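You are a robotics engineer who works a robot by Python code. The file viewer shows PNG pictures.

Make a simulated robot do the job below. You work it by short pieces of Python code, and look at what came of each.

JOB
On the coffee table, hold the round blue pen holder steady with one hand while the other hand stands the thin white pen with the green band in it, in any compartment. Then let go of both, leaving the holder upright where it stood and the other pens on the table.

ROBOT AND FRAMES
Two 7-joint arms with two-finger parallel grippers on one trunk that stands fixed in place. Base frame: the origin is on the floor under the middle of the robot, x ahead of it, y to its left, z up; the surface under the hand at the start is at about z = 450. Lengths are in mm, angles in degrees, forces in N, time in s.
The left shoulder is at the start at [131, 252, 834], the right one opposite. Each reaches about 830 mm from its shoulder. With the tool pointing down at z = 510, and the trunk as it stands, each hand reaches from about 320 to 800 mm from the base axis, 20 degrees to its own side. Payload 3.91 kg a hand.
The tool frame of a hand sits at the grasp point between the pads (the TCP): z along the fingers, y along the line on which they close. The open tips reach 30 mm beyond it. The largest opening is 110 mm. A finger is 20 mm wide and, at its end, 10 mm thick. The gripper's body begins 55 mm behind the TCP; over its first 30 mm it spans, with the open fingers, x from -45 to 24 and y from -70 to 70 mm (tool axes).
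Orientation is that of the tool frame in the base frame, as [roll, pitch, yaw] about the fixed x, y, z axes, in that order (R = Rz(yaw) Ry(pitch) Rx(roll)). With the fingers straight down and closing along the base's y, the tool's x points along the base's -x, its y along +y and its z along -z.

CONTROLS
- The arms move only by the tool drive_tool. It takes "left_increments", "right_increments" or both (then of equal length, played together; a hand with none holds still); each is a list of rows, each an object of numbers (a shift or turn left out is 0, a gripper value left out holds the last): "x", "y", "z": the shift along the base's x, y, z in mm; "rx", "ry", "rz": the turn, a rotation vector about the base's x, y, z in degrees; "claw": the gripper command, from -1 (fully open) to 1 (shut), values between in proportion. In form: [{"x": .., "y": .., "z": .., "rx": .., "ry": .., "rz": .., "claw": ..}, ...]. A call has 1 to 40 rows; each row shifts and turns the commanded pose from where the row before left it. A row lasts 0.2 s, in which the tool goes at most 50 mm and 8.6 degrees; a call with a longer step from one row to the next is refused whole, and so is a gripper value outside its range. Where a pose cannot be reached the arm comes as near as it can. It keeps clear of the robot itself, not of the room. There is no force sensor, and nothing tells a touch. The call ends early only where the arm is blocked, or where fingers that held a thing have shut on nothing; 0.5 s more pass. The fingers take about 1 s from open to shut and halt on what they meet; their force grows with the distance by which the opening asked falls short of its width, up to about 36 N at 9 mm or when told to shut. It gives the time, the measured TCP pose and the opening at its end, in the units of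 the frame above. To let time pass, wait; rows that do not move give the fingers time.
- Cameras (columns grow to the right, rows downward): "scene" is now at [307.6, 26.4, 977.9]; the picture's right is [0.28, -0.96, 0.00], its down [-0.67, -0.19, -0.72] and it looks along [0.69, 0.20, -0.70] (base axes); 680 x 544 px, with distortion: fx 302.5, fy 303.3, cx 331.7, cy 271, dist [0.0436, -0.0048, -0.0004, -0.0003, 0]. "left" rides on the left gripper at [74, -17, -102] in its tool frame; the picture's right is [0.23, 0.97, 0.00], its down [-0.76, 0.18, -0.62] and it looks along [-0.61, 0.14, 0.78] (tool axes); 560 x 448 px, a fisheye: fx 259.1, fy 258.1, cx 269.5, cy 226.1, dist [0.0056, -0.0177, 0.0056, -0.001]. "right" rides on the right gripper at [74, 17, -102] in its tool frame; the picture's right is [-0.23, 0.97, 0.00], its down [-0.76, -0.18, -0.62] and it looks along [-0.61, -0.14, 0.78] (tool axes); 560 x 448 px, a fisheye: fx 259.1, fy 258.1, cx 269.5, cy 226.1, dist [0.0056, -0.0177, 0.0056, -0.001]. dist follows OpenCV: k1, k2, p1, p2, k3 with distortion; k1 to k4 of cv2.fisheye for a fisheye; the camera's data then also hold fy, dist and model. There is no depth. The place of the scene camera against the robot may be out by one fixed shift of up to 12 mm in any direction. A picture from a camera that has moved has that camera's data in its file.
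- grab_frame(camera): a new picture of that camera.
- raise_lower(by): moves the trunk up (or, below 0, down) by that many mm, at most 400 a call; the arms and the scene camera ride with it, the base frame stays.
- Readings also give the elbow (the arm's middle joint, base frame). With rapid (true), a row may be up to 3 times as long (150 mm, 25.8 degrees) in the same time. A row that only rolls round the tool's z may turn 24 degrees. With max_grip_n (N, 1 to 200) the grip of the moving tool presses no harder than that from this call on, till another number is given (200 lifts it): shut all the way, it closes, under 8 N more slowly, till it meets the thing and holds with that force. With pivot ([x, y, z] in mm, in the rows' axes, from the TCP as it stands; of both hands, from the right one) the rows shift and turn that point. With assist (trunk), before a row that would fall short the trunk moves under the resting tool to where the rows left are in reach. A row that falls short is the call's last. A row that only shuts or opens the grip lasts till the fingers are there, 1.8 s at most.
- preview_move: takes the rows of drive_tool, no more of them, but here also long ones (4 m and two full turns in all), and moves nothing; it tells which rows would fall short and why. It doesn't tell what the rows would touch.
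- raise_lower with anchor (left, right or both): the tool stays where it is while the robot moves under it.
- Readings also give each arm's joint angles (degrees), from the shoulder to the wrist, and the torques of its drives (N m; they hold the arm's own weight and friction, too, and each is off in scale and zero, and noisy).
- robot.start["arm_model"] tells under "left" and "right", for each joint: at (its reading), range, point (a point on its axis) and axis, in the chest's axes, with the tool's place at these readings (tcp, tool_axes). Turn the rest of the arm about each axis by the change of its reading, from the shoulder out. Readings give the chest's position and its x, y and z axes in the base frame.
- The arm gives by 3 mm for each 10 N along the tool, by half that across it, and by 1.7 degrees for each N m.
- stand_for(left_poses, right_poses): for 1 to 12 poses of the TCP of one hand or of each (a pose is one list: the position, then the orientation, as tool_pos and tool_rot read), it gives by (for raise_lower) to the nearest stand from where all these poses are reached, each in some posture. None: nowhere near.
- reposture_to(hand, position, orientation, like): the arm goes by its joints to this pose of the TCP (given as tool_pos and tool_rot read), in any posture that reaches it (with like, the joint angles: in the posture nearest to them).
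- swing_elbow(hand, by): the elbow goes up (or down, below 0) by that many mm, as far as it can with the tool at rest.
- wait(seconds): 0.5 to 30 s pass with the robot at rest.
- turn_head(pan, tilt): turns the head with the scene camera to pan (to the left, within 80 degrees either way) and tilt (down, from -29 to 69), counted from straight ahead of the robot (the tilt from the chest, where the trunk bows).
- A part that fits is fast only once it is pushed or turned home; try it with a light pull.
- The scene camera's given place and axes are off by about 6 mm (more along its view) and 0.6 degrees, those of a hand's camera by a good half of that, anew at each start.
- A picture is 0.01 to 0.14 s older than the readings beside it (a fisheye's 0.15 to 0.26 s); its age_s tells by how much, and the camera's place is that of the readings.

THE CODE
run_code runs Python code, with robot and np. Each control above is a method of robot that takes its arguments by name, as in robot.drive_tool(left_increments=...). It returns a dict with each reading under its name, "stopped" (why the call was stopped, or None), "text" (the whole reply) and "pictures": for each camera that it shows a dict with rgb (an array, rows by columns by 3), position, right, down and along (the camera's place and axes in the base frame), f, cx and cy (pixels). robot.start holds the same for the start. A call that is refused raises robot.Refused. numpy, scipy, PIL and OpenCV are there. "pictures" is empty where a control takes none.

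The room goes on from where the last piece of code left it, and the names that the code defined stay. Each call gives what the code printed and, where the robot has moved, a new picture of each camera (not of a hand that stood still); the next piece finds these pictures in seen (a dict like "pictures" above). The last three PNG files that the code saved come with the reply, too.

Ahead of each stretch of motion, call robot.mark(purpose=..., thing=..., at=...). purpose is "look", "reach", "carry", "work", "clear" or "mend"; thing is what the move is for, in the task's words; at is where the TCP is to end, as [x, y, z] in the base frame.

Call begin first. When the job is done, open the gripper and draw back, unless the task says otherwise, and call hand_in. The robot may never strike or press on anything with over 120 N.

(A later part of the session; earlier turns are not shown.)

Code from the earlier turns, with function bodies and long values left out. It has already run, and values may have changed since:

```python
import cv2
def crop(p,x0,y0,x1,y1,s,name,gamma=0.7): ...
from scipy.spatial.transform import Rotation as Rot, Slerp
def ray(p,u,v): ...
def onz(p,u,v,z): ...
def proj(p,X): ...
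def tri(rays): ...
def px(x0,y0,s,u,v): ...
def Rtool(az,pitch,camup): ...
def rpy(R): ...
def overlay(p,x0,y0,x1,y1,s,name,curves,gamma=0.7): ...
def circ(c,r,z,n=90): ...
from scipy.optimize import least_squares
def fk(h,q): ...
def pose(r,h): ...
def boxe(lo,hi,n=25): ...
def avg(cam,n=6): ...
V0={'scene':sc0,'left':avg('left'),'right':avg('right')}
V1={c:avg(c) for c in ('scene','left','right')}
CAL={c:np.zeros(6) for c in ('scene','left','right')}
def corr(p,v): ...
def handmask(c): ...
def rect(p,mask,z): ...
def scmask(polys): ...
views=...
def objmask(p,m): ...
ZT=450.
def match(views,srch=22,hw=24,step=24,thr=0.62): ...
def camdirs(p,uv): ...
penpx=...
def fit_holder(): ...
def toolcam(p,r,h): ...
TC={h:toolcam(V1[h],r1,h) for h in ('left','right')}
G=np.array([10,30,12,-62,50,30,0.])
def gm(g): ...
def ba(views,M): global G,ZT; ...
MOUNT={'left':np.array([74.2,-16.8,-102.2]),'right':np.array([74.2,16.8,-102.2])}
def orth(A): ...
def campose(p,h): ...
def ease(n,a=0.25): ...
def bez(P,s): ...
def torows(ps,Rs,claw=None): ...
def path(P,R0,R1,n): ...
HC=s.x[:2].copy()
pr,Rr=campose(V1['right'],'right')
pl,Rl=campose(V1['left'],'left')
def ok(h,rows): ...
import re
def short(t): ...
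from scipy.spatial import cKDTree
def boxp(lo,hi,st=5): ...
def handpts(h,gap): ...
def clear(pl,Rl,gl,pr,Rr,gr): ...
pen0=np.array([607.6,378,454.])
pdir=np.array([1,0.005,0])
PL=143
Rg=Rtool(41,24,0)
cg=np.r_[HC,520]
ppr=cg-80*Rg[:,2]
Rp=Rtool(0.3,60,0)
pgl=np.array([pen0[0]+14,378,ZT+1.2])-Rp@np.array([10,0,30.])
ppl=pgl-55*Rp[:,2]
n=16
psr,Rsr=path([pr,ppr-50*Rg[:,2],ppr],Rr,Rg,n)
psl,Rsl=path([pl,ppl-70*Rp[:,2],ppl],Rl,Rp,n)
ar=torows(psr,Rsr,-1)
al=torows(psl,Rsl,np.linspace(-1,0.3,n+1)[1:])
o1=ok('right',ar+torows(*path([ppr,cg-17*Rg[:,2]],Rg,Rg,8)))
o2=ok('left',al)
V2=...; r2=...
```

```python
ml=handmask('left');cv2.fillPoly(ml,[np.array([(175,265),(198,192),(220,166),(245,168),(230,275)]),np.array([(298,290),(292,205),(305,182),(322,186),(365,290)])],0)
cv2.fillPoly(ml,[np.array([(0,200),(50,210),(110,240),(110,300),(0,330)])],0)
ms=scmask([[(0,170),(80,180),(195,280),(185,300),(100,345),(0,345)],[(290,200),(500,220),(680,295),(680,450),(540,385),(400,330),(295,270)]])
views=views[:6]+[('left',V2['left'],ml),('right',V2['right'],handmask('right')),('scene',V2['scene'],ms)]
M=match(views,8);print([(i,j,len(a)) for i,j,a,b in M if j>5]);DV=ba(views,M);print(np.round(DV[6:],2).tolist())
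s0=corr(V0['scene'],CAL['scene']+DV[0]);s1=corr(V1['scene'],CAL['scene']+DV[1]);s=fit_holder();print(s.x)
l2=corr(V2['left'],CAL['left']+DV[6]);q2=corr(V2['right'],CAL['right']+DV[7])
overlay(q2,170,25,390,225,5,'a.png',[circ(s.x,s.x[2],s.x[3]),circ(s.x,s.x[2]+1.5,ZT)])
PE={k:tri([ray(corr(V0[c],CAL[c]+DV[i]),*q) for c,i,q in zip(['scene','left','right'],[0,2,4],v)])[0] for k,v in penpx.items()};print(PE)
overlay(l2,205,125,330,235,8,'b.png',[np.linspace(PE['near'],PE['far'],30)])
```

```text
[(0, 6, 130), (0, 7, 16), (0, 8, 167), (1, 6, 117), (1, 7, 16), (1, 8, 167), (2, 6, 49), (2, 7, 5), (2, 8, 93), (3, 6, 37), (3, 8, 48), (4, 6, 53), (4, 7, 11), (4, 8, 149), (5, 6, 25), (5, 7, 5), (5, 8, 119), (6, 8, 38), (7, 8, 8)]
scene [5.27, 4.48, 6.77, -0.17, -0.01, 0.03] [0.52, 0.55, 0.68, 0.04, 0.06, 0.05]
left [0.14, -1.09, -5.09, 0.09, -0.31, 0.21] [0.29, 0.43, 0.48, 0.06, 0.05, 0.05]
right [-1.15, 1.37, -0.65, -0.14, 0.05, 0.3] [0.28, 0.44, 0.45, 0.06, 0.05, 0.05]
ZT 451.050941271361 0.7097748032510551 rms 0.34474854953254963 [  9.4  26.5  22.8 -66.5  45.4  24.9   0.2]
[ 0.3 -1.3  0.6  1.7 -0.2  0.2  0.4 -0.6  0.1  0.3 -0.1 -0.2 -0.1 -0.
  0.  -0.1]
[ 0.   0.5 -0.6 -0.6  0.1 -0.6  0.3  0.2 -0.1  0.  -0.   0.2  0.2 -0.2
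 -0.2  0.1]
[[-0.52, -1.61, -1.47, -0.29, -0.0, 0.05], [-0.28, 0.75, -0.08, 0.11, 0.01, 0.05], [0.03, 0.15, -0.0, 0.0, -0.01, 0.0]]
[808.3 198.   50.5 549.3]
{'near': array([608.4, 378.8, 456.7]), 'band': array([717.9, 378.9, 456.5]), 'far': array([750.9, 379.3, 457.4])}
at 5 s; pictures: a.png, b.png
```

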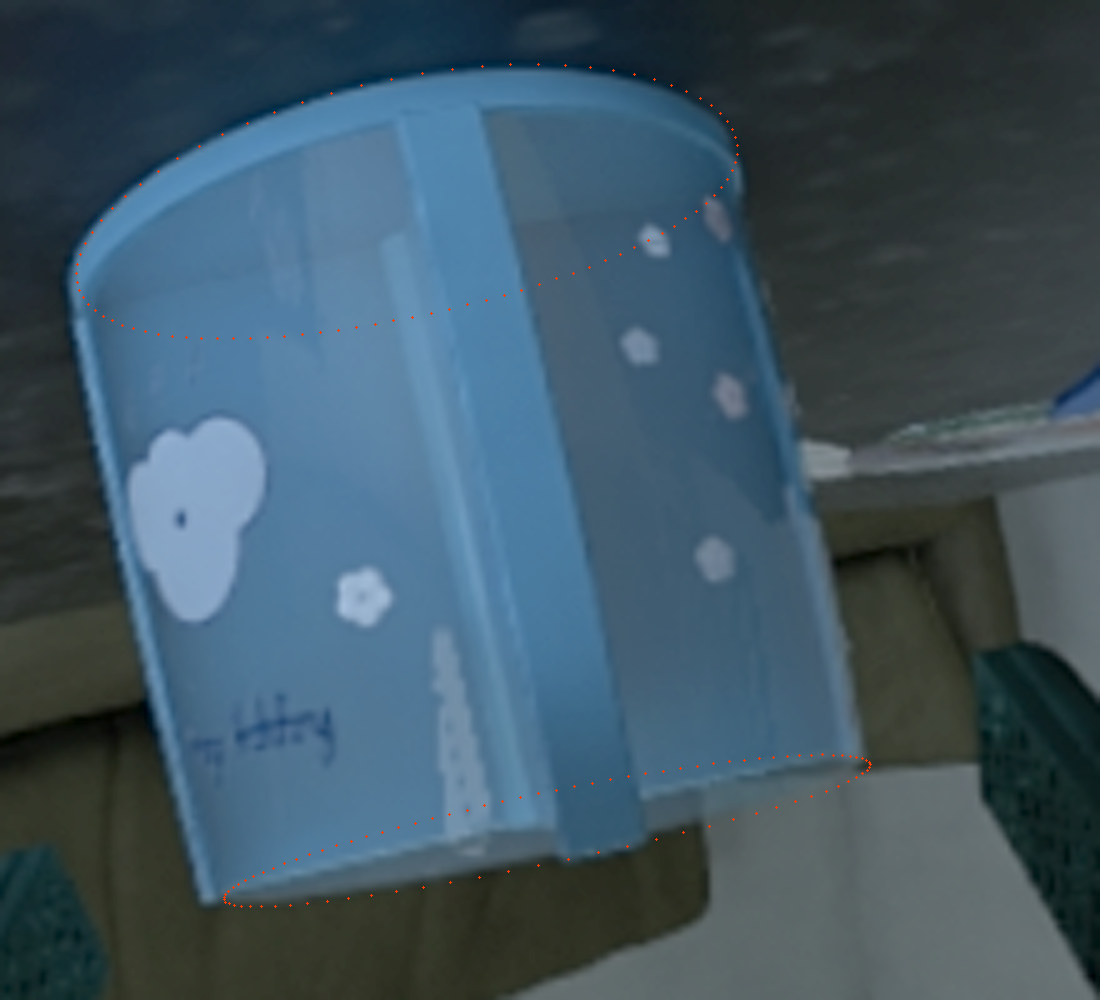

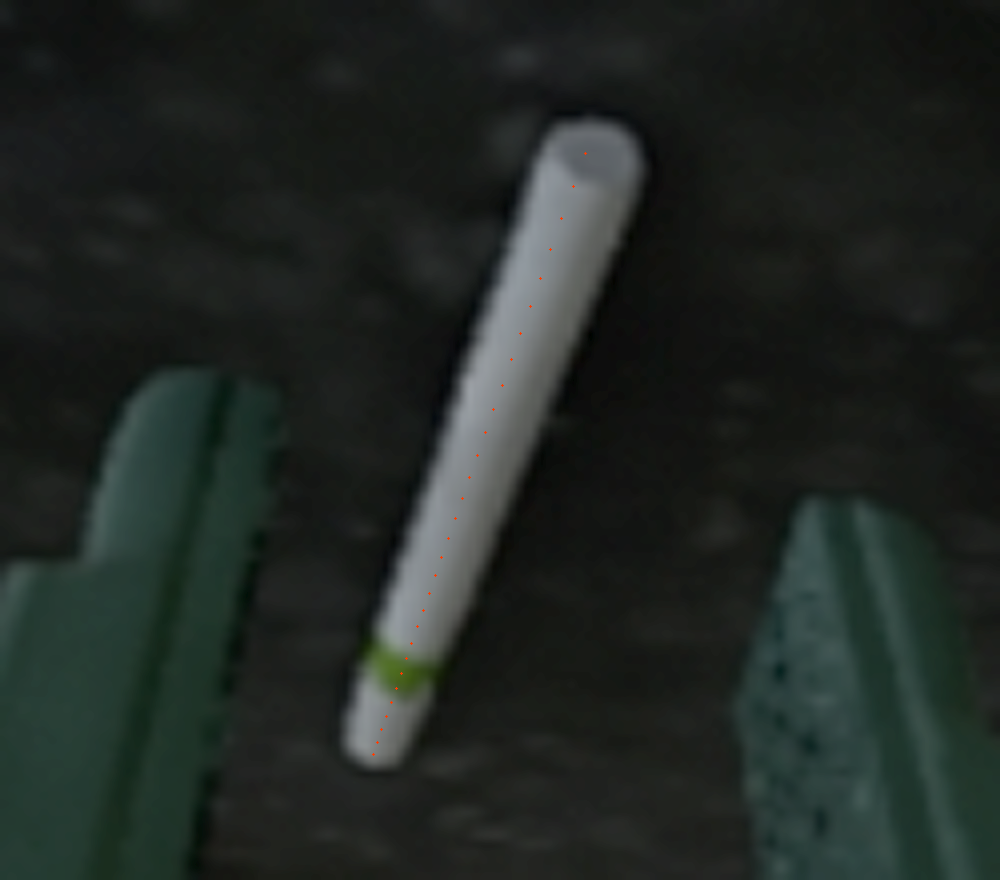

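```python
def truepose(pc,h):
    tc=corr(TC[h],CAL[h]);R=np.c_[pc['right'],pc['down'],pc['along']]@np.c_[tc['right'],tc['down'],tc['along']].T
    return pc['position']-R@tc['position'],R
tl,TRl=truepose(l2,'left');tr,TRr=truepose(q2,'right');print(tl,rpy(TRl),tr,rpy(TRr))
tcl=corr(TC['left'],CAL['left'])
for q,y in (((283,385),-19),((803,498),19),((733,705),19)):
    o,d=ray(tcl,*px(205,125,8,*q));print(o+d*(26.5-o[2])/d[2])
print('left low corner',tl+TRl@[9.4,0,26.5],'pen',onz(l2,*px(205,125,8,591,160),ZT+5.3),onz(l2,*px(205,125,8,401,668),ZT+8))
print('pen dia',np.linalg.norm(onz(l2,*px(205,125,8,466,370),ZT+5.3)-onz(l2,*px(205,125,8,556,395),ZT+5.3)))
ua=np.array([np.cos(np.radians(41.2)),np.sin(np.radians(41.2))]);va=np.array([-ua[1],ua[0]])
def azim(q):
    o,d=ray(q2,*px(170,25,5,*q));return np.degrees(np.arctan2(d[1],d[0]))
E={'Rsil':[(76,330),(130,615),(201,903)],'Lsil':[(748,205),(807,485),(863,760)],'nR':[(399,120),(561,858)],'nL':[(483,110),(647,843)]}
for k,v in E.items(): print(k,[round(azim(q),2) for q in v])
base=[(85,235),(150,172),(250,122),(350,90),(450,72),(530,68),(620,77),(690,102),(727,135)]
def f(v):
    c=v[:2];Ro,w,ph=v[2:5];o=[]
    def cor(a,sg):
        a=np.radians(a+sg*np.degrees(w/Ro));X=c+Ro*np.array([np.cos(a),np.sin(a)])-q2['position'][:2];return np.degrees(np.arctan2(X[1],X[0]))
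    for k,(a,sg) in {'Rsil':(ph-90,-1),'Lsil':(ph+90,1),'nR':(ph+180,1),'nL':(ph+180,-1)}.items():
        for q in E[k]: o.append((cor(a,sg)-azim(q))*3.5)
    for q in base: o.append(0.4*(np.linalg.norm(onz(q2,*px(170,25,5,*q),ZT)[:2]-c)-Ro))
    o.append((c-s.x[:2])@ua)
    return o
h=least_squares(f,[808,198,52,5,28]);print(h.x,h.fun)
print('lateral of centre from tool axis',(h.x[:2]-tr[:2])@va,'ahead',(h.x[:2]-tr[:2])@ua)
for i in range(3):
    g=robot.grab_frame(camera='left');print(g['text'][:200],g['pictures']['left']['position'])
```

```text
[587.5 376.6 525.2] [-180.    30.1 -179.6] [751.7 149.6 553.6] [-179.9   65.7 -138.9]
[  9.8 -19.5  26.5]
[ 9.2 19.2 26.5]
[-10.1  19.4  26.5]
left low corner [592.7 376.6 497.6] pen [609.5 379.6 456.4] [716.  378.7 459.1]
pen dia 9.980200667446304
Rsil [np.float64(20.94), np.float64(20.73), np.float64(20.81)]
Lsil [np.float64(51.24), np.float64(50.78), np.float64(50.83)]
nR [np.float64(37.07), np.float64(36.84)]
nL [np.float64(40.88), np.float64(40.73)]
[809.4 197.7  53.1   5.1  28.6] [-0.2  0.5  0.2 -1.3  0.3  0.1 -0.5  0.3 -0.3  0.3 -0.2 -0.  -0.3 -0.4
 -0.4 -0.4 -0.5 -0.6 -0.4  0.6]
lateral of centre from tool axis -1.739389249277957 ahead 75.15081258993845
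taken [473.9 360.1 577.2]
taken [473.9 360.1 577.2]
taken [473.9 360.1 577.2]
at 5 s; pictures: none, as the robot has not moved
```

```python
HC=h.x[:2].copy()
dR=np.r_[HC-13.5*ua,526]-tr
dL=np.array([624.5,379.4,452.5])-(tl+TRl@[9.4,0,26.5])
I=np.eye(3);Z=np.zeros(3)
latR=np.r_[va*(dR[:2]@va),0]
ar=torows(*path([Z,latR+0.3*(dR-latR),dR],I,I,8));al=torows(*path([Z,dL],I,I,8))
o1=ok('right',ar);o2=ok('left',al);print(dR,dL,o1,o2)
if o1[0] and o2[0]:
    robot.mark(purpose='reach',thing='round blue pen holder (right hand) and thin white pen with the green band (left hand)',at=[float(v) for v in tr+dR])
    r3=robot.drive_tool(left_increments=al,right_increments=ar);print(r3['text'])
    V3={c:avg(c) for c in ('scene','left','right')}
    for hh,d in (('left',dL),('right',dR)):
        t,R=campose(V3[hh],hh);print(hh,t,t-campose(V2[hh],hh)[0]-d,rpy(R))
    crop(V3['left'],190,130,350,290,6,'a.png',0.55)
```

```text
[ 47.5  39.3 -27.6] [ 31.8   2.8 -45.1] (True, 'every row is in reach') (True, 'every row is in reach')
clock: 7.5
left_tool_pos: [619.7, 380.4, 481.8]
left_tool_rot: [-179.9, 30.1, -179.5]
left_finger_gap: 38.0
left_joint angles: [-8.3, 121.3, 27.4, 113.0, 59.6, -36.7, 69.0]
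left_joint torques: [14.99, 5.77, 5.4, -1.94, -0.29, 0.52, 0.06]
left_elbow: [322.6, 531.2, 825.7]
right_tool_pos: [800.4, 189.8, 527.0]
right_tool_rot: [180.0, 65.9, -139.0]
right_finger_gap: 110.2
right_joint angles: [124.5, -13.9, -95.4, 37.2, -134.6, 16.6, -137.9]
right_joint torques: [18.24, -1.9, 4.59, 1.28, -0.23, -0.44, 0.23]
right_elbow: [463.3, -142.1, 668.3]
left joints allow a turn about the tool's z of: [290.0, -110.0]
right joints allow a turn about the tool's z of: [80.0, 0.0]
trunk travel left (down, up): [0.0, 514.0]
chest position: [140.8, 0.0, 757.4]
chest axes: [[0.6746, 0.0, -0.7382], [0.0, 1.0, 0.0], [0.7382, 0.0, 0.6746]]
head pan, tilt: [16.2, 44.0]
left [619.4 381.1 481.7] [-1.5  0.9  1.3] [-179.8   29.9 -179.5]
right [800.  189.9 526.3] [0.8 0.7 0.7] [-180.    65.9 -138.9]
at 8 s; pictures: scene, right, left, a.png
```

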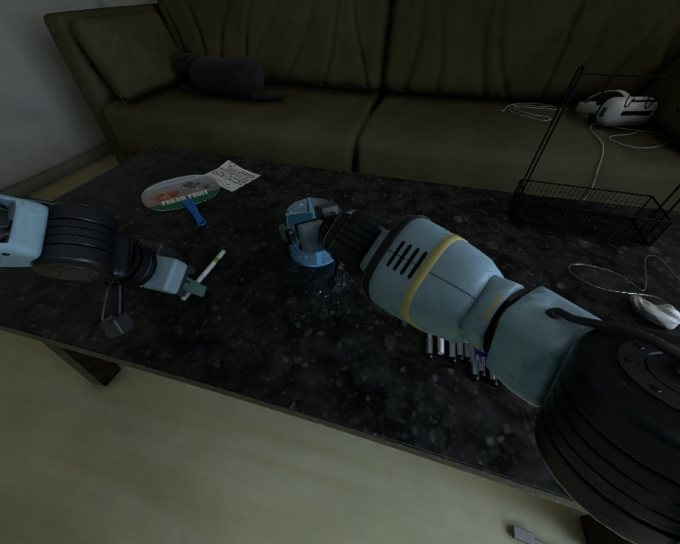

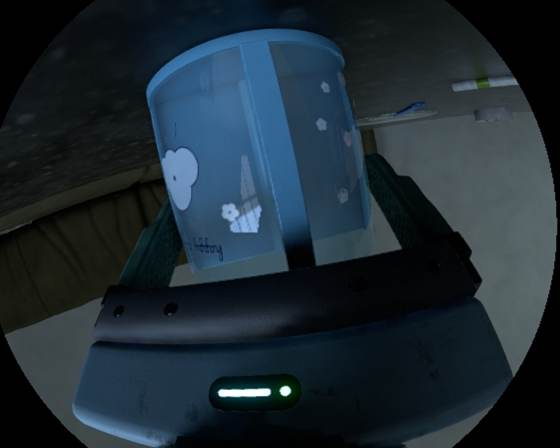

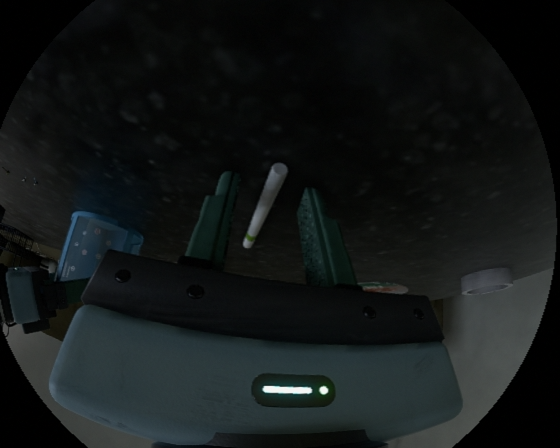

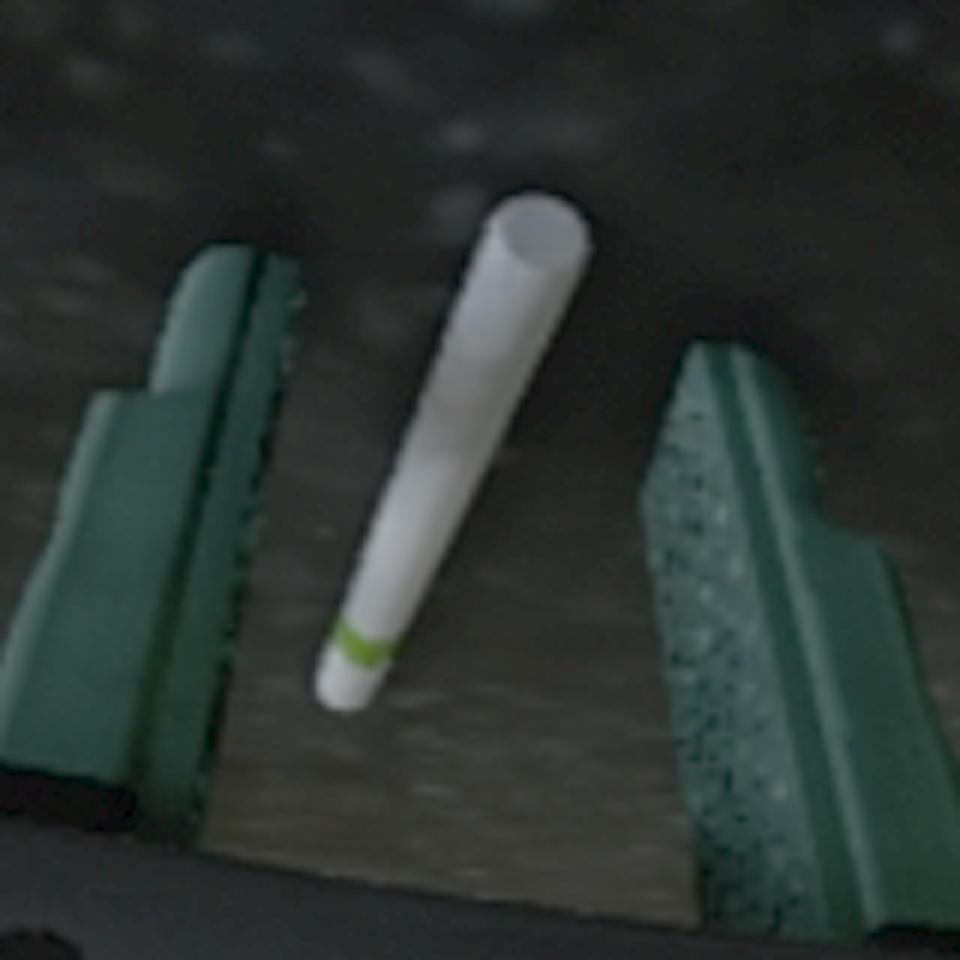

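```python
views=views[:9]+[('left',V3['left'],ml)]
M=match(views,8);print([(i,j,len(a)) for i,j,a,b in M if j>8]);DV=ba(views,M);print(np.round(DV[6:],2).tolist())
l3=corr(V3['left'],CAL['left']+DV[9]);tl3,TRl3=truepose(l3,'left')
print(tl3,'corner',tl3+TRl3@[9.4,0,G[1]],'pen',onz(l3,*px(190,130,6,540,237),ZT+5))
q3=corr(V3['right'],CAL['right']+DV[7])
ribs=[np.linspace(np.r_[HC+53*np.array([np.cos(a),np.sin(a)]),ZT],np.r_[HC+53*np.array([np.cos(a),np.sin(a)]),ZT+99],30) for a in np.radians([28.6+k*90+sg*5.5 for k in (1,2,3) for sg in (-1,1)])]
overlay(q3,130,10,410,300,3,'a.png',[circ(HC,53,ZT)]+ribs)
overlay(l3,0,190,160,340,6,'b.png',[circ(HC,53,ZT)]+ribs[:4],0.5)
```

```text
[(0, 9, 52), (1, 9, 56), (2, 9, 21), (3, 9, 15), (4, 9, 13), (5, 9, 9), (6, 9, 59), (7, 9, 5), (8, 9, 12)]
scene [5.19, 4.57, 6.74, -0.16, -0.02, 0.04] [0.51, 0.53, 0.66, 0.04, 0.05, 0.05]
left [0.09, -1.26, -5.17, 0.06, -0.31, 0.21] [0.29, 0.41, 0.46, 0.05, 0.05, 0.04]
right [-1.15, 1.24, -0.68, -0.15, 0.06, 0.3] [0.28, 0.42, 0.44, 0.06, 0.05, 0.05]
ZT 451.0552086020172 0.65832179069711 rms 0.3516397316120128 [  9.4  26.6  22.6 -66.3  45.6  25.    0.2]
[ 0.3 -1.3  0.6  1.8 -0.3  0.3  0.2 -0.5  0.1  0.3 -0.1 -0.2 -0.1 -0.
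  0.1 -0.1]
[ 0.2  0.5 -0.4 -0.4  0.1 -0.6  0.3  0.3 -0.1  0.   0.   0.2  0.1 -0.2
 -0.2  0. ]
[[-0.28, -1.38, -1.47, -0.26, 0.0, 0.05], [-0.29, 0.88, 0.05, 0.13, 0.04, 0.06], [-0.0, 0.16, 0.01, 0.0, -0.0, 0.0], [-1.23, -0.47, -0.2, -0.02, -0.04, 0.0]]
[619.3 379.7 481.6] corner [624.5 379.7 453.8] pen [609.3 380.  456.1]
at 8 s; pictures: a.png, b.png
```

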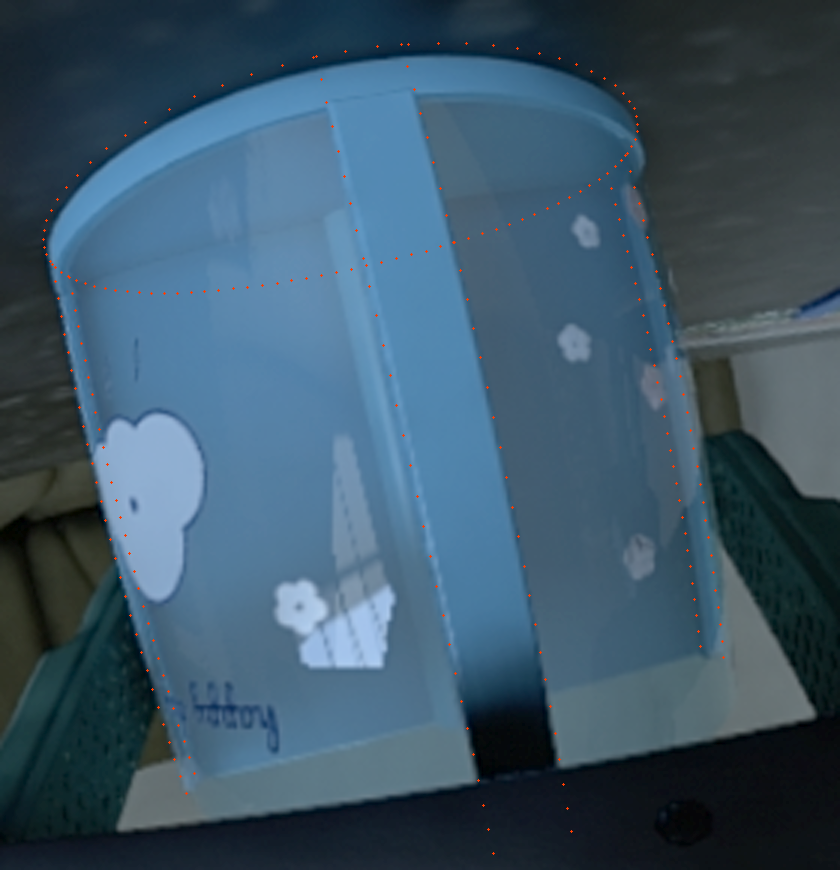

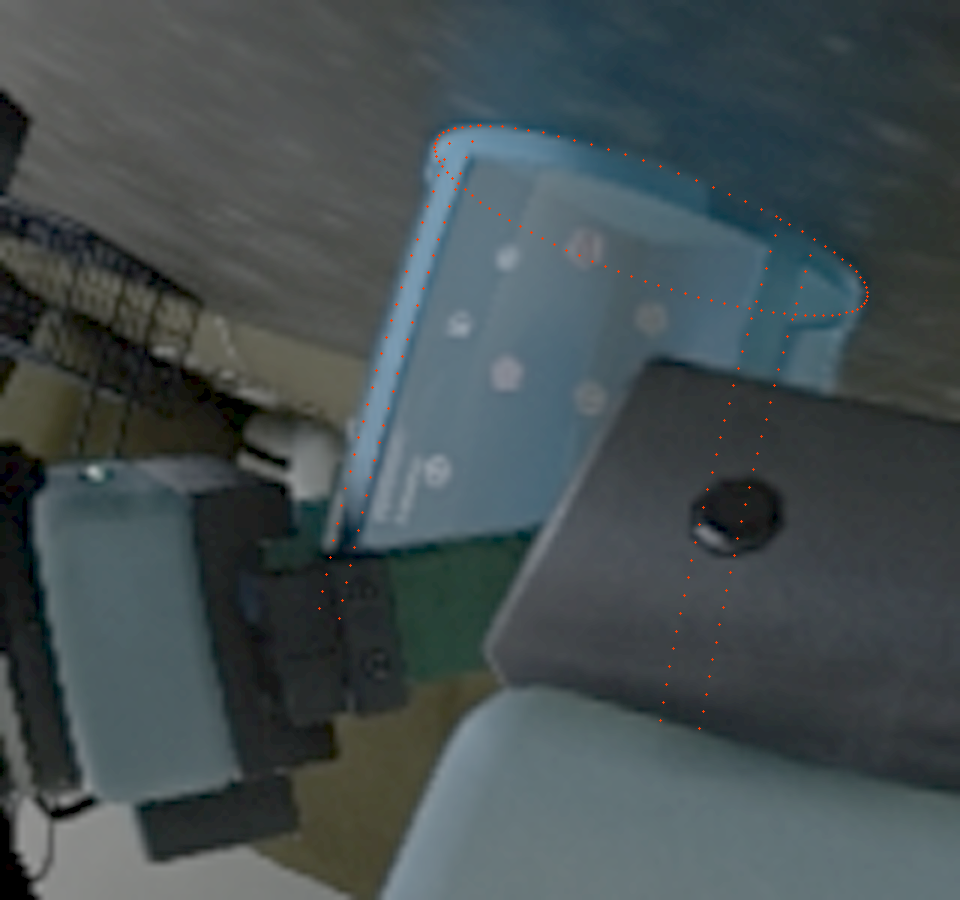

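```python
robot.mark(purpose='reach',thing='round blue pen holder (right hand) and thin white pen with the green band (left hand)',at=[619.4,381,480])
r4=robot.drive_tool(left_increments=[{'z':-1.7,'claw':0.55},{'claw':1}],right_increments=[{'claw':1},{'claw':1}],max_grip_n=16);print(r4['text'])
V4={c:avg(c) for c in ('scene','left','right')}
for hh in ('left','right'):
    t,R=campose(V4[hh],hh);print(hh,t,rpy(R))
crop(V4['left'],190,130,350,290,6,'a.png',0.55)
overlay(corr(V4['right'],CAL['right']+DV[7]),130,10,410,300,3,'b.png',[circ(HC,53,ZT)]+ribs)
```

```text
clock: 9.8
left_tool_pos: [620.6, 379.8, 480.3]
left_tool_rot: [180.0, 30.3, -179.7]
left_finger_gap: 7.8
left_joint angles: [-8.5, 121.1, 27.5, 113.3, 58.7, -36.8, 69.7]
left_joint torques: [12.66, 6.08, 5.2, -2.95, -0.18, 0.29, 0.02]
left_elbow: [321.9, 530.5, 823.6]
right_tool_pos: [800.1, 189.5, 526.5]
right_tool_rot: [180.0, 65.9, -139.0]
right_finger_gap: 103.8
right_joint angles: [124.4, -13.8, -95.4, 37.2, -134.8, 16.6, -137.9]
right_joint torques: [19.29, -2.82, 4.38, 1.04, -0.28, -0.48, 0.09]
right_elbow: [460.2, -144.6, 667.3]
left joints allow a turn about the tool's z of: [290.0, -110.0]
right joints allow a turn about the tool's z of: [80.0, 0.0]
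trunk travel left (down, up): [0.0, 514.0]
chest position: [140.6, -0.1, 757.5]
chest axes: [[0.6748, 0.0001, -0.738], [0.0, 1.0, 0.0001], [0.738, -0.0001, 0.6748]]
head pan, tilt: [16.2, 44.0]
left [619.6 380.  481.5] [-179.9   30.2 -179.7]
right [799.4 189.9 526.4] [-179.9   65.8 -138.8]
at 10 s; pictures: scene, right, left, a.png, b.png
```

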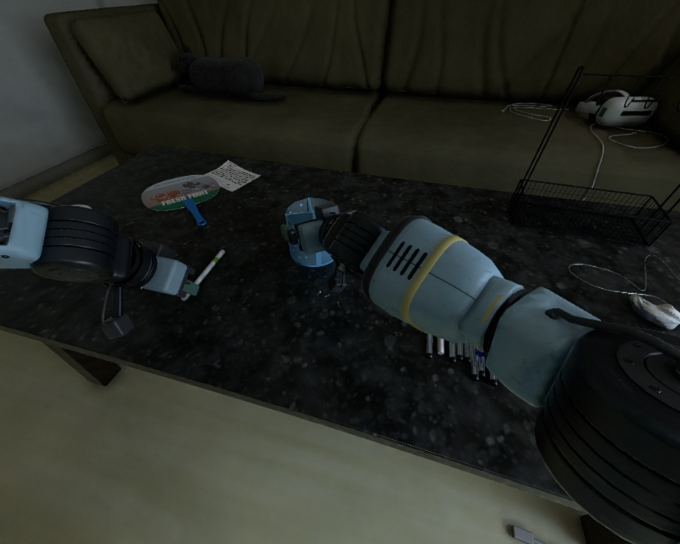

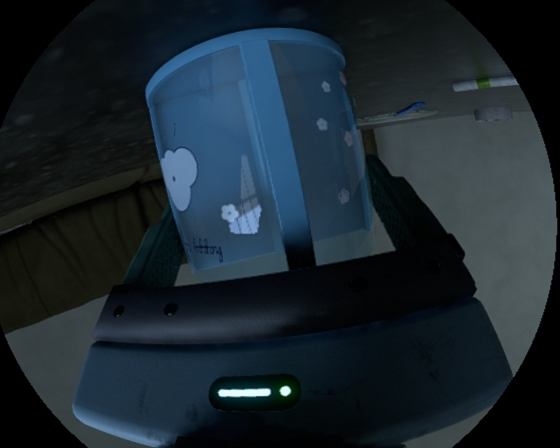

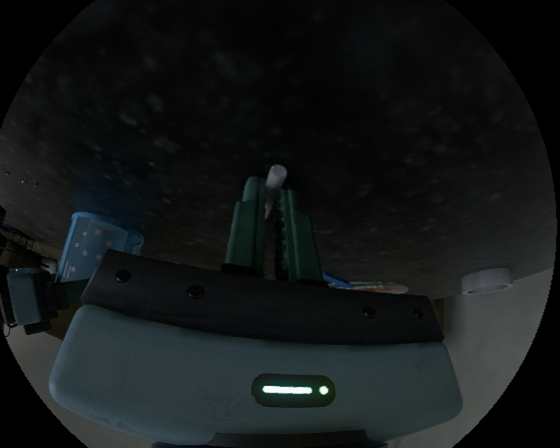

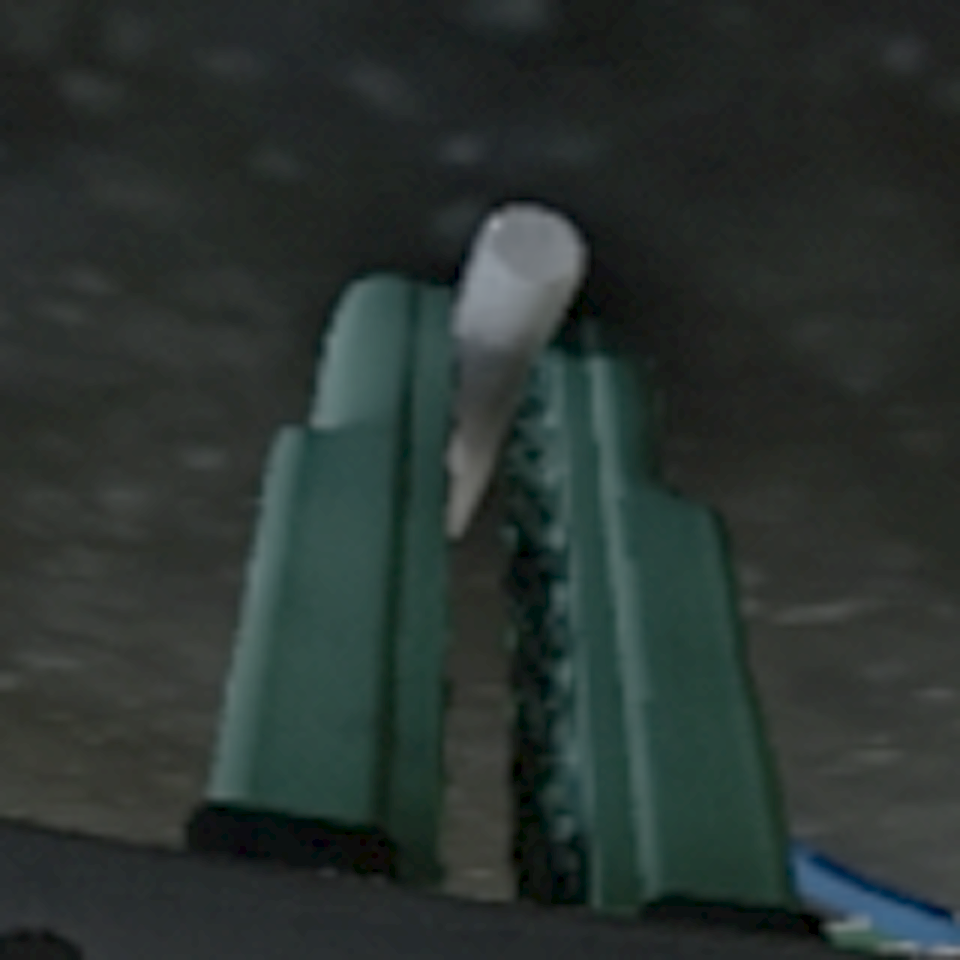

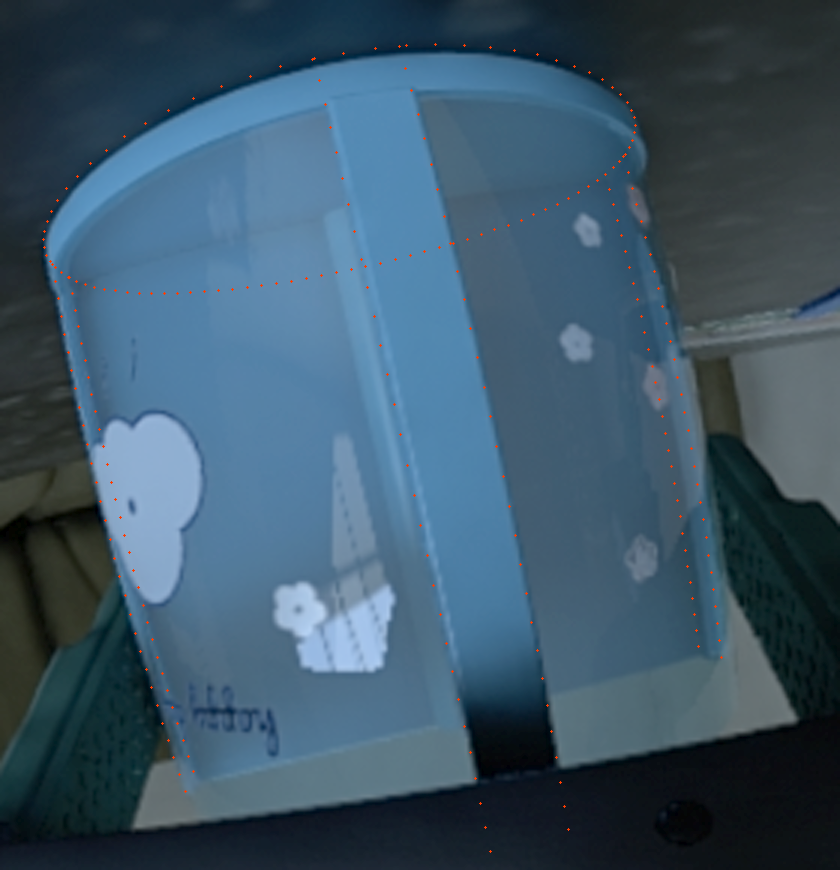

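```python
p4,R4=campose(V4['left'],'left')
top_t=R4.T@(np.array([609.3,p4[1],456])-p4);tip_t=R4.T@(np.array([751,p4[1]+0.7,456.5])-p4);print(top_t,tip_t)
Ri=Rtool(-58,30,1)
cdir=np.array([np.cos(np.radians(73.6)),np.sin(np.radians(73.6))])
tgt=np.r_[HC+28*cdir,572];ph=tgt-Ri@tip_t
cmd=p4+[0.3,0,-2]
n=24;ss=ease(n,0.2)
ps=[bez([cmd,cmd+[0,0,150],ph+[-70,60,25],ph],s_) for s_ in ss]
sr=np.r_[0,0,ease(n-2,0.15)];Rs=list(Slerp([0,1],Rot.from_matrix([Rp,Ri]))(np.clip(sr,0,1)).as_matrix())
p4r,R4r=campose(V4['right'],'right')
for p,R in list(zip(ps,Rs))[::2]: print(p,p+R@tip_t,round(clear(p,R,10,p4r,R4r,104)))
al=torows(ps,Rs);print(max(np.linalg.norm([r['rx'],r['ry'],r['rz']]) for r in al))
o=ok('left',al+[{'z':-30}]*4);print(o)
assert o[0] and all((p+R@tip_t)[2]>(565 if np.linalg.norm((p+R@tip_t)[:2]-HC)<85 else 454) for p,R in zip(ps,Rs))
robot.mark(purpose='carry',thing='thin white pen with the green band',at=[float(v) for v in ph])
r5=robot.drive_tool(left_increments=al);print(r5['text'])
V5={c:avg(c) for c in ('scene','left','right')}
p5,R5=campose(V5['left'],'left');print(p5,ph,rpy(R5),rpy(Ri))
pen=np.linspace(p5+R5@top_t,p5+R5@tip_t,20)
div=[np.linspace(np.r_[HC+50*np.array([np.cos(a),np.sin(a)]),549.5],np.r_[HC-50*np.array([np.cos(a),np.sin(a)]),549.5],21) for a in np.radians([28.6,118.6])]
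overlay(corr(V5['scene'],CAL['scene']),230,80,390,280,5,'a.png',[pen,circ(HC,50.5,549.5)]+div)
overlay(corr(V5['left'],CAL['left']),170,130,370,300,5,'b.png',[pen,circ(HC,50.5,549.5)]+div)
```

```text
[21.7  0.1 16.9] [-101.     0.1   87.8]
[619.9 380.  479.5] [751.2 380.8 454. ] 131
[620.2 379.8 492.4] [751.5 380.6 466.9] 130
[623.1 377.9 522.9] [753.2 385.3 492.4] 127
[632.2 371.9 562.5] [756.9 393.2 519. ] 131
[646.3 362.5 598.6] [761.7 395.3 539.4] 136
[664.5 350.2 630.3] [767.5 390.1 554.8] 116
[685.7 335.6 657.1] [774.1 377.5 565.9] 103
[709.  319.2 678.7] [781.5 358.  573.2] 101
[733.5 301.5 694.5] [789.8 332.4 577.1] 97
[758.1 283.  704.1] [799.  301.6 578.1] 97
[781.8 264.5 707.2] [809.  267.2 576.2] 101
[797.7 251.5 705.2] [814.6 237.3 573.2] 103
[803.8 246.3 703.3] [817.3 224.6 572. ] 104
7.2737466718819075
(True, 'every row is in reach')
clock: 12.5
left_tool_pos: [682.7, 337.1, 654.2]
left_tool_rot: [-153.1, -7.1, -131.4]
left_finger_gap: 0.0
left_joint angles: [-3.1, 128.1, 44.1, 86.4, 131.6, -56.7, 66.3]
left_joint torques: [17.64, 5.99, 6.38, -4.62, 0.21, 0.6, 0.07]
left_elbow: [340.1, 501.6, 866.1]
right_tool_pos: [799.9, 191.1, 527.1]
right_tool_rot: [180.0, 65.9, -139.0]
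right_finger_gap: 103.8
right_joint angles: [124.4, -13.8, -95.3, 37.3, -134.9, 16.6, -137.8]
right_joint torques: [18.89, -2.46, 4.15, 0.88, -0.13, -0.61, 0.12]
right_elbow: [460.2, -144.6, 667.3]
left joints allow a turn about the tool's z of: [250.0, -120.0]
trunk travel left (down, up): [-1.0, 513.0]
chest position: [140.8, 0.0, 757.4]
chest axes: [[0.6746, 0.0, -0.7382], [-0.0001, 1.0, 0.0], [0.7382, 0.0, 0.6746]]
head pan, tilt: [16.2, 44.0]
stopped in row 12 (left hand): the held thing left the tool; the commanded pose is now the measured one
[681.6 336.3 654.8] [803.8 246.3 703.3] [-153.    -7.1 -131.5] [-180.  -60.  -58.]
at 13 s; pictures: scene, left, a.png, b.png
```

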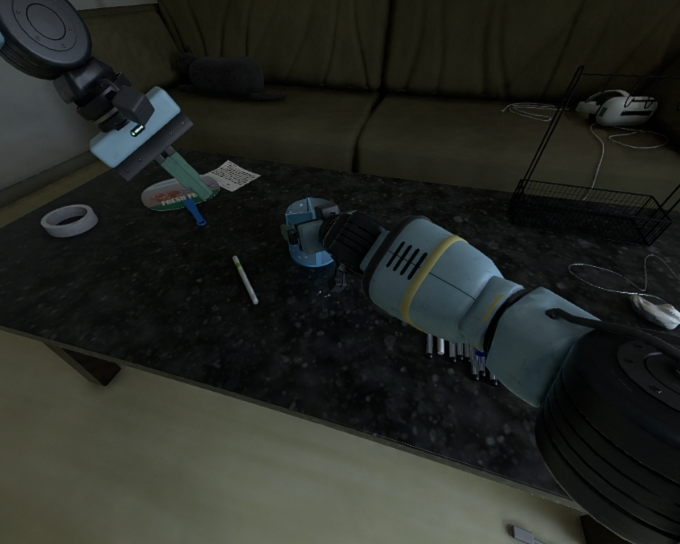

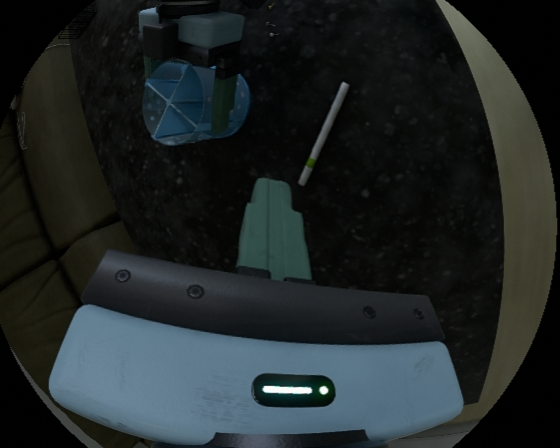

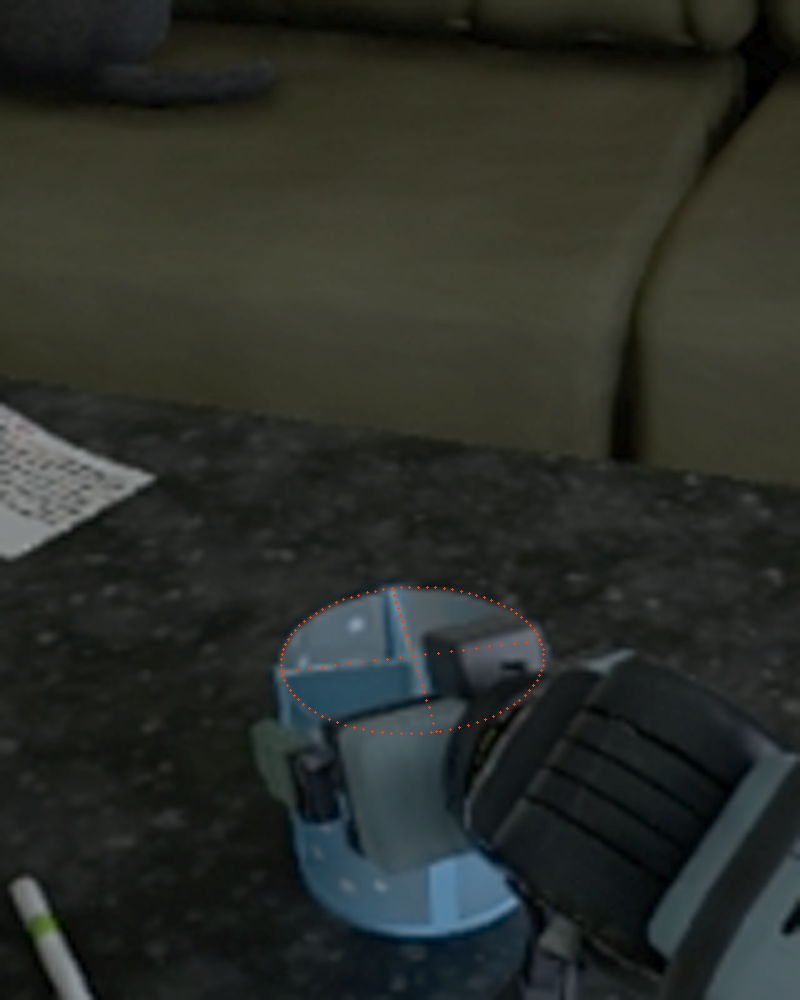

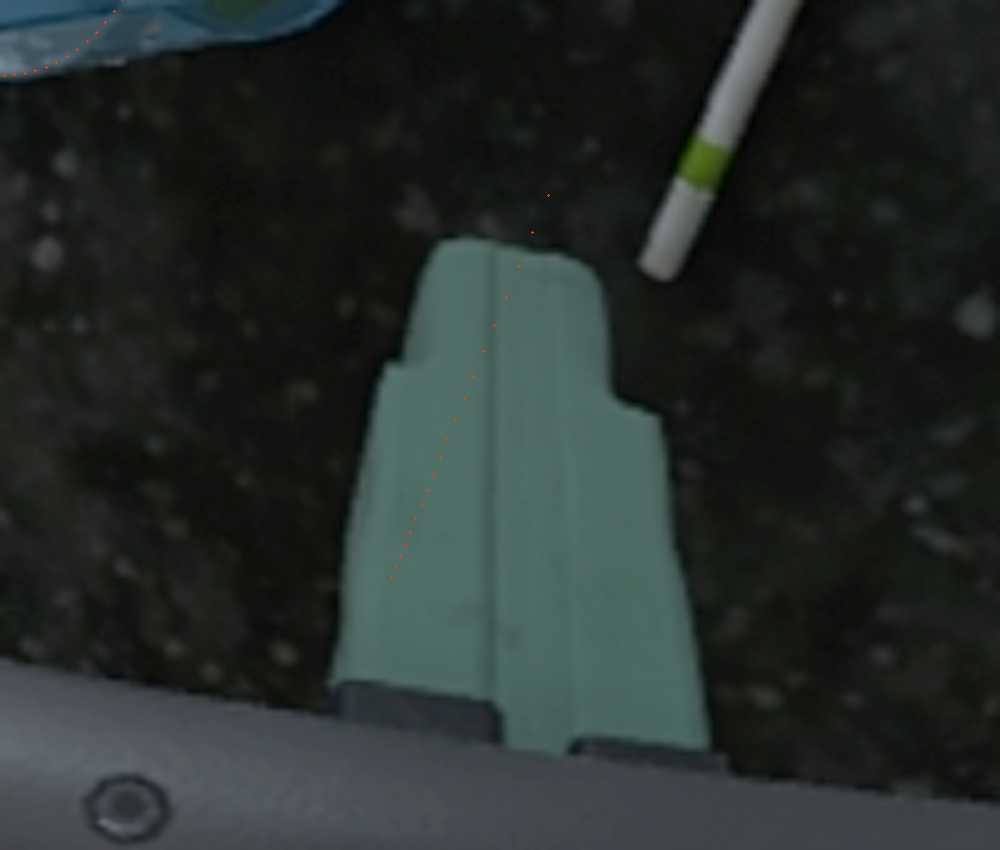

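```python
m4=handmask('left');cv2.fillPoly(m4,[np.array([(215,275),(228,198),(245,160),(292,158),(318,210),(330,290)]),np.array([(0,200),(50,210),(110,240),(110,300),(0,330)])],0)
m5=m4.copy();cv2.fillPoly(m5,[np.array([(130,0),(265,0),(260,150),(130,150)]),np.array([(338,75),(358,82),(308,192),(290,185)])],0)
views=views[:10]+[('left',V4['left'],m4),('left',V5['left'],m5)]
M=match(views,8);print([(i,j,len(a)) for i,j,a,b in M if j>9]);DV=ba(views,M);print(np.round(DV[6:],2).tolist())
for k,V in ((6,V2),(9,V3),(10,V4),(11,V5)):
    lk=corr(V['left'],CAL['left']+DV[k]);t,R=truepose(lk,'left');print(k,t,rpy(R),'corner',t+R@[9.4,0,G[1]])
for r in (r2,r3,r4,r5): print(r['left_tool_pos'],np.array(r['chest position'])+np.array(r['chest axes']).T@fk('left',r['left_joint angles'])[0])
crop(V5['left'],270,70,380,200,8,'a.png')
crop(V5['scene'],210,245,280,315,12,'b.png')
```

```text
[(0, 10, 51), (0, 11, 72), (1, 10, 54), (1, 11, 66), (2, 10, 22), (2, 11, 47), (3, 10, 17), (3, 11, 27), (4, 10, 11), (4, 11, 33), (5, 10, 7), (5, 11, 19), (6, 10, 53), (6, 11, 39), (7, 10, 6), (8, 10, 10), (8, 11, 39), (9, 10, 58), (9, 11, 15), (10, 11, 15)]
scene [5.01, 4.71, 6.83, -0.14, -0.03, 0.0] [0.5, 0.48, 0.68, 0.04, 0.05, 0.05]
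left [-0.15, -1.62, -5.16, 0.02, -0.26, 0.19] [0.27, 0.34, 0.46, 0.04, 0.05, 0.04]
right [-1.05, 0.94, -0.63, -0.18, 0.07, 0.29] [0.28, 0.36, 0.43, 0.07, 0.05, 0.05]
ZT 451.1665795620535 0.5243369071531457 rms 0.38111044446626346 [  9.5  27.   22.3 -65.7  46.1  25.3   0.2]
[ 0.2 -1.2  0.5  1.9 -0.6  0.4 -0.1 -0.4  0.1  0.3 -0.1 -0.3 -0.1 -0.1
  0.1 -0.1]
[ 0.5  0.6 -0.2 -0.3  0.1 -0.4  0.3  0.4 -0.1  0.   0.   0.2  0.1 -0.2
 -0.2  0. ]
[[-0.12, -1.08, -1.57, -0.24, -0.01, 0.06], [-0.21, 1.26, 0.12, 0.17, 0.07, 0.07], [-0.04, 0.14, 0.01, 0.0, 0.0, 0.0], [-1.03, -0.12, -0.3, 0.0, -0.06, 0.01], [-0.19, -1.3, -0.27, -0.08, 0.03, -0.03], [-0.15, -0.2, 0.29, 0.02, 0.14, 0.01]]
6 [587.5 377.  525.6] [-180.    30.1 -179.6] corner [592.8 377.1 497.6]
9 [619.3 379.9 481.9] [-179.8   29.9 -179.5] corner [624.6 379.9 453.8]
10 [619.  379.6 480.6] [-179.9   30.3 -179.6] corner [624.5 379.6 452.5]
11 [681.5 336.2 654.3] [-153.1   -7.1 -131.5] corner [682.5 318.8 631.6]
[588.5, 377.4, 526.5] [587.9 377.2 525.3]
[619.7, 380.4, 481.8] [619.9 380.3 481.1]
[620.6, 379.8, 480.3] [618.8 379.7 480.5]
[682.7, 337.1, 654.2] [681.5 336.3 654. ]
at 13 s; pictures: a.png, b.png
```

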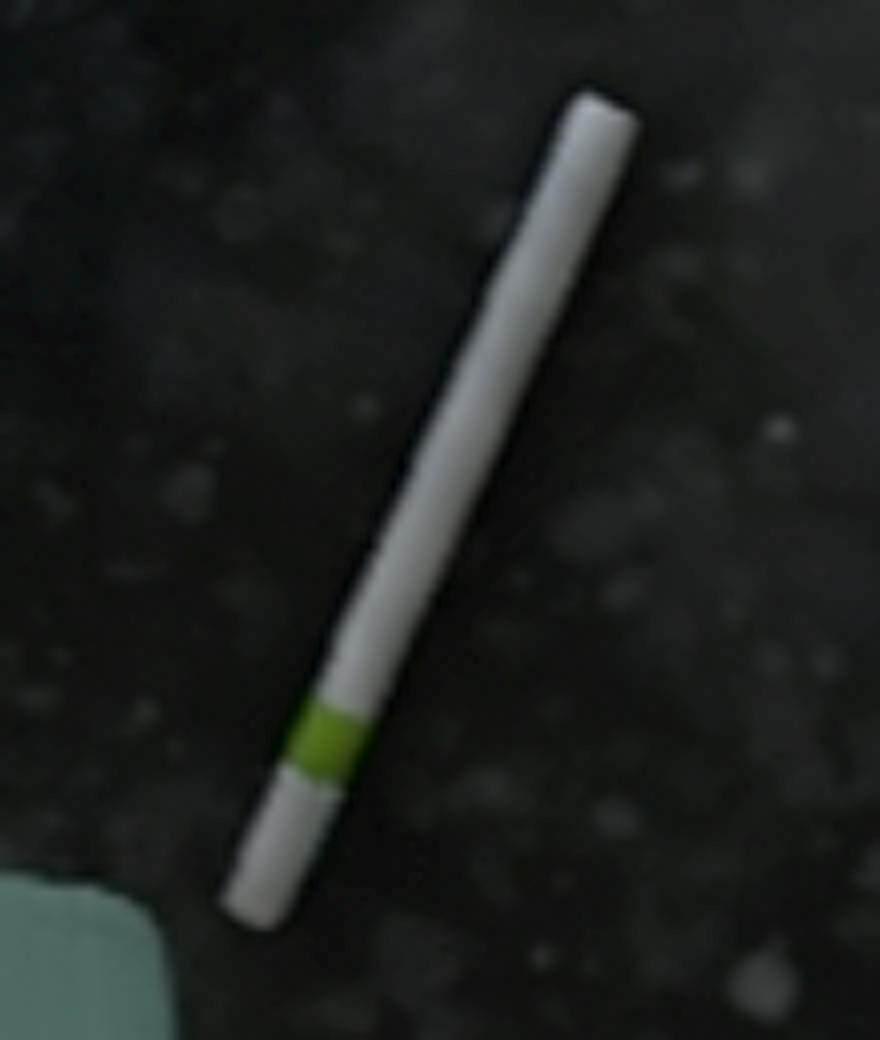

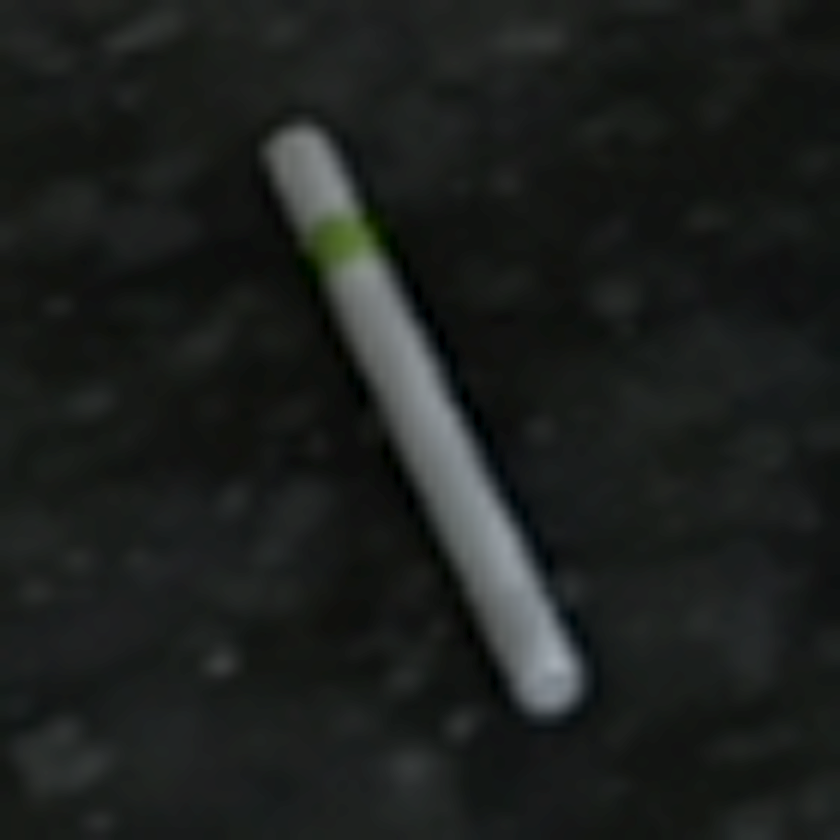

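```python
l5=corr(V5['left'],CAL['left']+DV[11]);s5=corr(V5['scene'],CAL['scene']+DV[8])
A=onz(l5,*px(270,70,8,610,105),ZT+5);B=onz(l5,*px(270,70,8,249,916),ZT+5.3)
print(A,B,np.linalg.norm(B-A),onz(s5,*px(210,245,12,552,688),ZT+5),onz(s5,*px(210,245,12,293,146),ZT+5.3))
pd=(B-A)/np.linalg.norm(B-A);paz=np.degrees(np.arctan2(pd[1],pd[0]));print(paz)
p5,R5=truepose(l5,'left')
Rp2=Rtool(paz,90,0);pg2=np.r_[(A+30*pd)[:2],ZT+27.3]
tip_t=Rp2.T@(B-pg2);top_t=Rp2.T@(A-pg2);print(pg2,tip_t,'clear at grasp',[round(clear(pg2+[0,0,dz],Rp2,30,p4r,R4r,104)) for dz in (0,30,60,100,150)])
for az in (-55,-62,-70,-76):
    Ri=Rtool(az,0,1);pi=np.r_[HC+29*cdir,ZT+6]-Ri@tip_t;ph=pi+[0,0,115]
    a=torows(*path([p5,pg2+[0,0,60],pg2],R5,Rp2,8))+torows(*path([pg2,pg2+[0,20,150],ph+[-70,90,25],ph],Rp2,Ri,24))+torows(*path([ph,pi],Ri,Ri,4))+torows(*path([pi,pi-80*Ri[:,2]+[-20,0,40]],Ri,Ri,4))
    print(az,pi,[round(clear(pi+[0,0,dz],Ri,30,p4r,R4r,104)) for dz in (0,30,60,100)],round(np.degrees(Rot.from_matrix(Ri@Rp2.T).magnitude())),short(ok('left',a)[1]))
overlay(l5,120,0,290,160,6,'a.png',[circ(HC,50.5,549.5)]+div+[c@R4r.T+p4r for c in [boxe([-45,-70,-85],[24,70,-55])]],0.55)
```

```text
[637.6 250.8 456.2] [737.2 349.1 456.5] 139.88344699777898 [638.3 250.9 456.2] [736.2 348.2 456.5]
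44.64339117176141
[659.  271.9 478.5] [-109.9    0.    22. ] clear at grasp [13, 13, 13, 26, 56]
-55 [804.9 243.6 567. ] [24, 30, 30, 43] 115 ('row 35, 36, 39', 'row 35: joint 1, 5 at its end (1 is at the shoulder)', ' short by 37.0 mm and 0.0 degrees')
-62 [807.2 245.  567. ] [25, 40, 40, 51] 111 ('row 35, 36, 38, 40', 'row 35: joint 1, 5 at its end (1 is at the shoulder)', ' short by 11.0 mm and 0.0 degrees')
-70 [810.  246.2 567. ] [27, 41, 49, 61] 107 ('row 34, 35, 36', 'row 34: joint 2, 5 at its end (1 is at the shoulder)', ' short by 6.0 mm and 0.0 degrees')
-76 [812.2 246.9 567. ] [28, 41, 49, 69] 104 ('row 27, 28, 29, 32, 34, 35, 36', 'row 27: joint 2, 5 at its end (1 is at the shoulder)', ' short by 9.0 mm and 3.0 degrees')
at 13 s; pictures: scene, a.png
```

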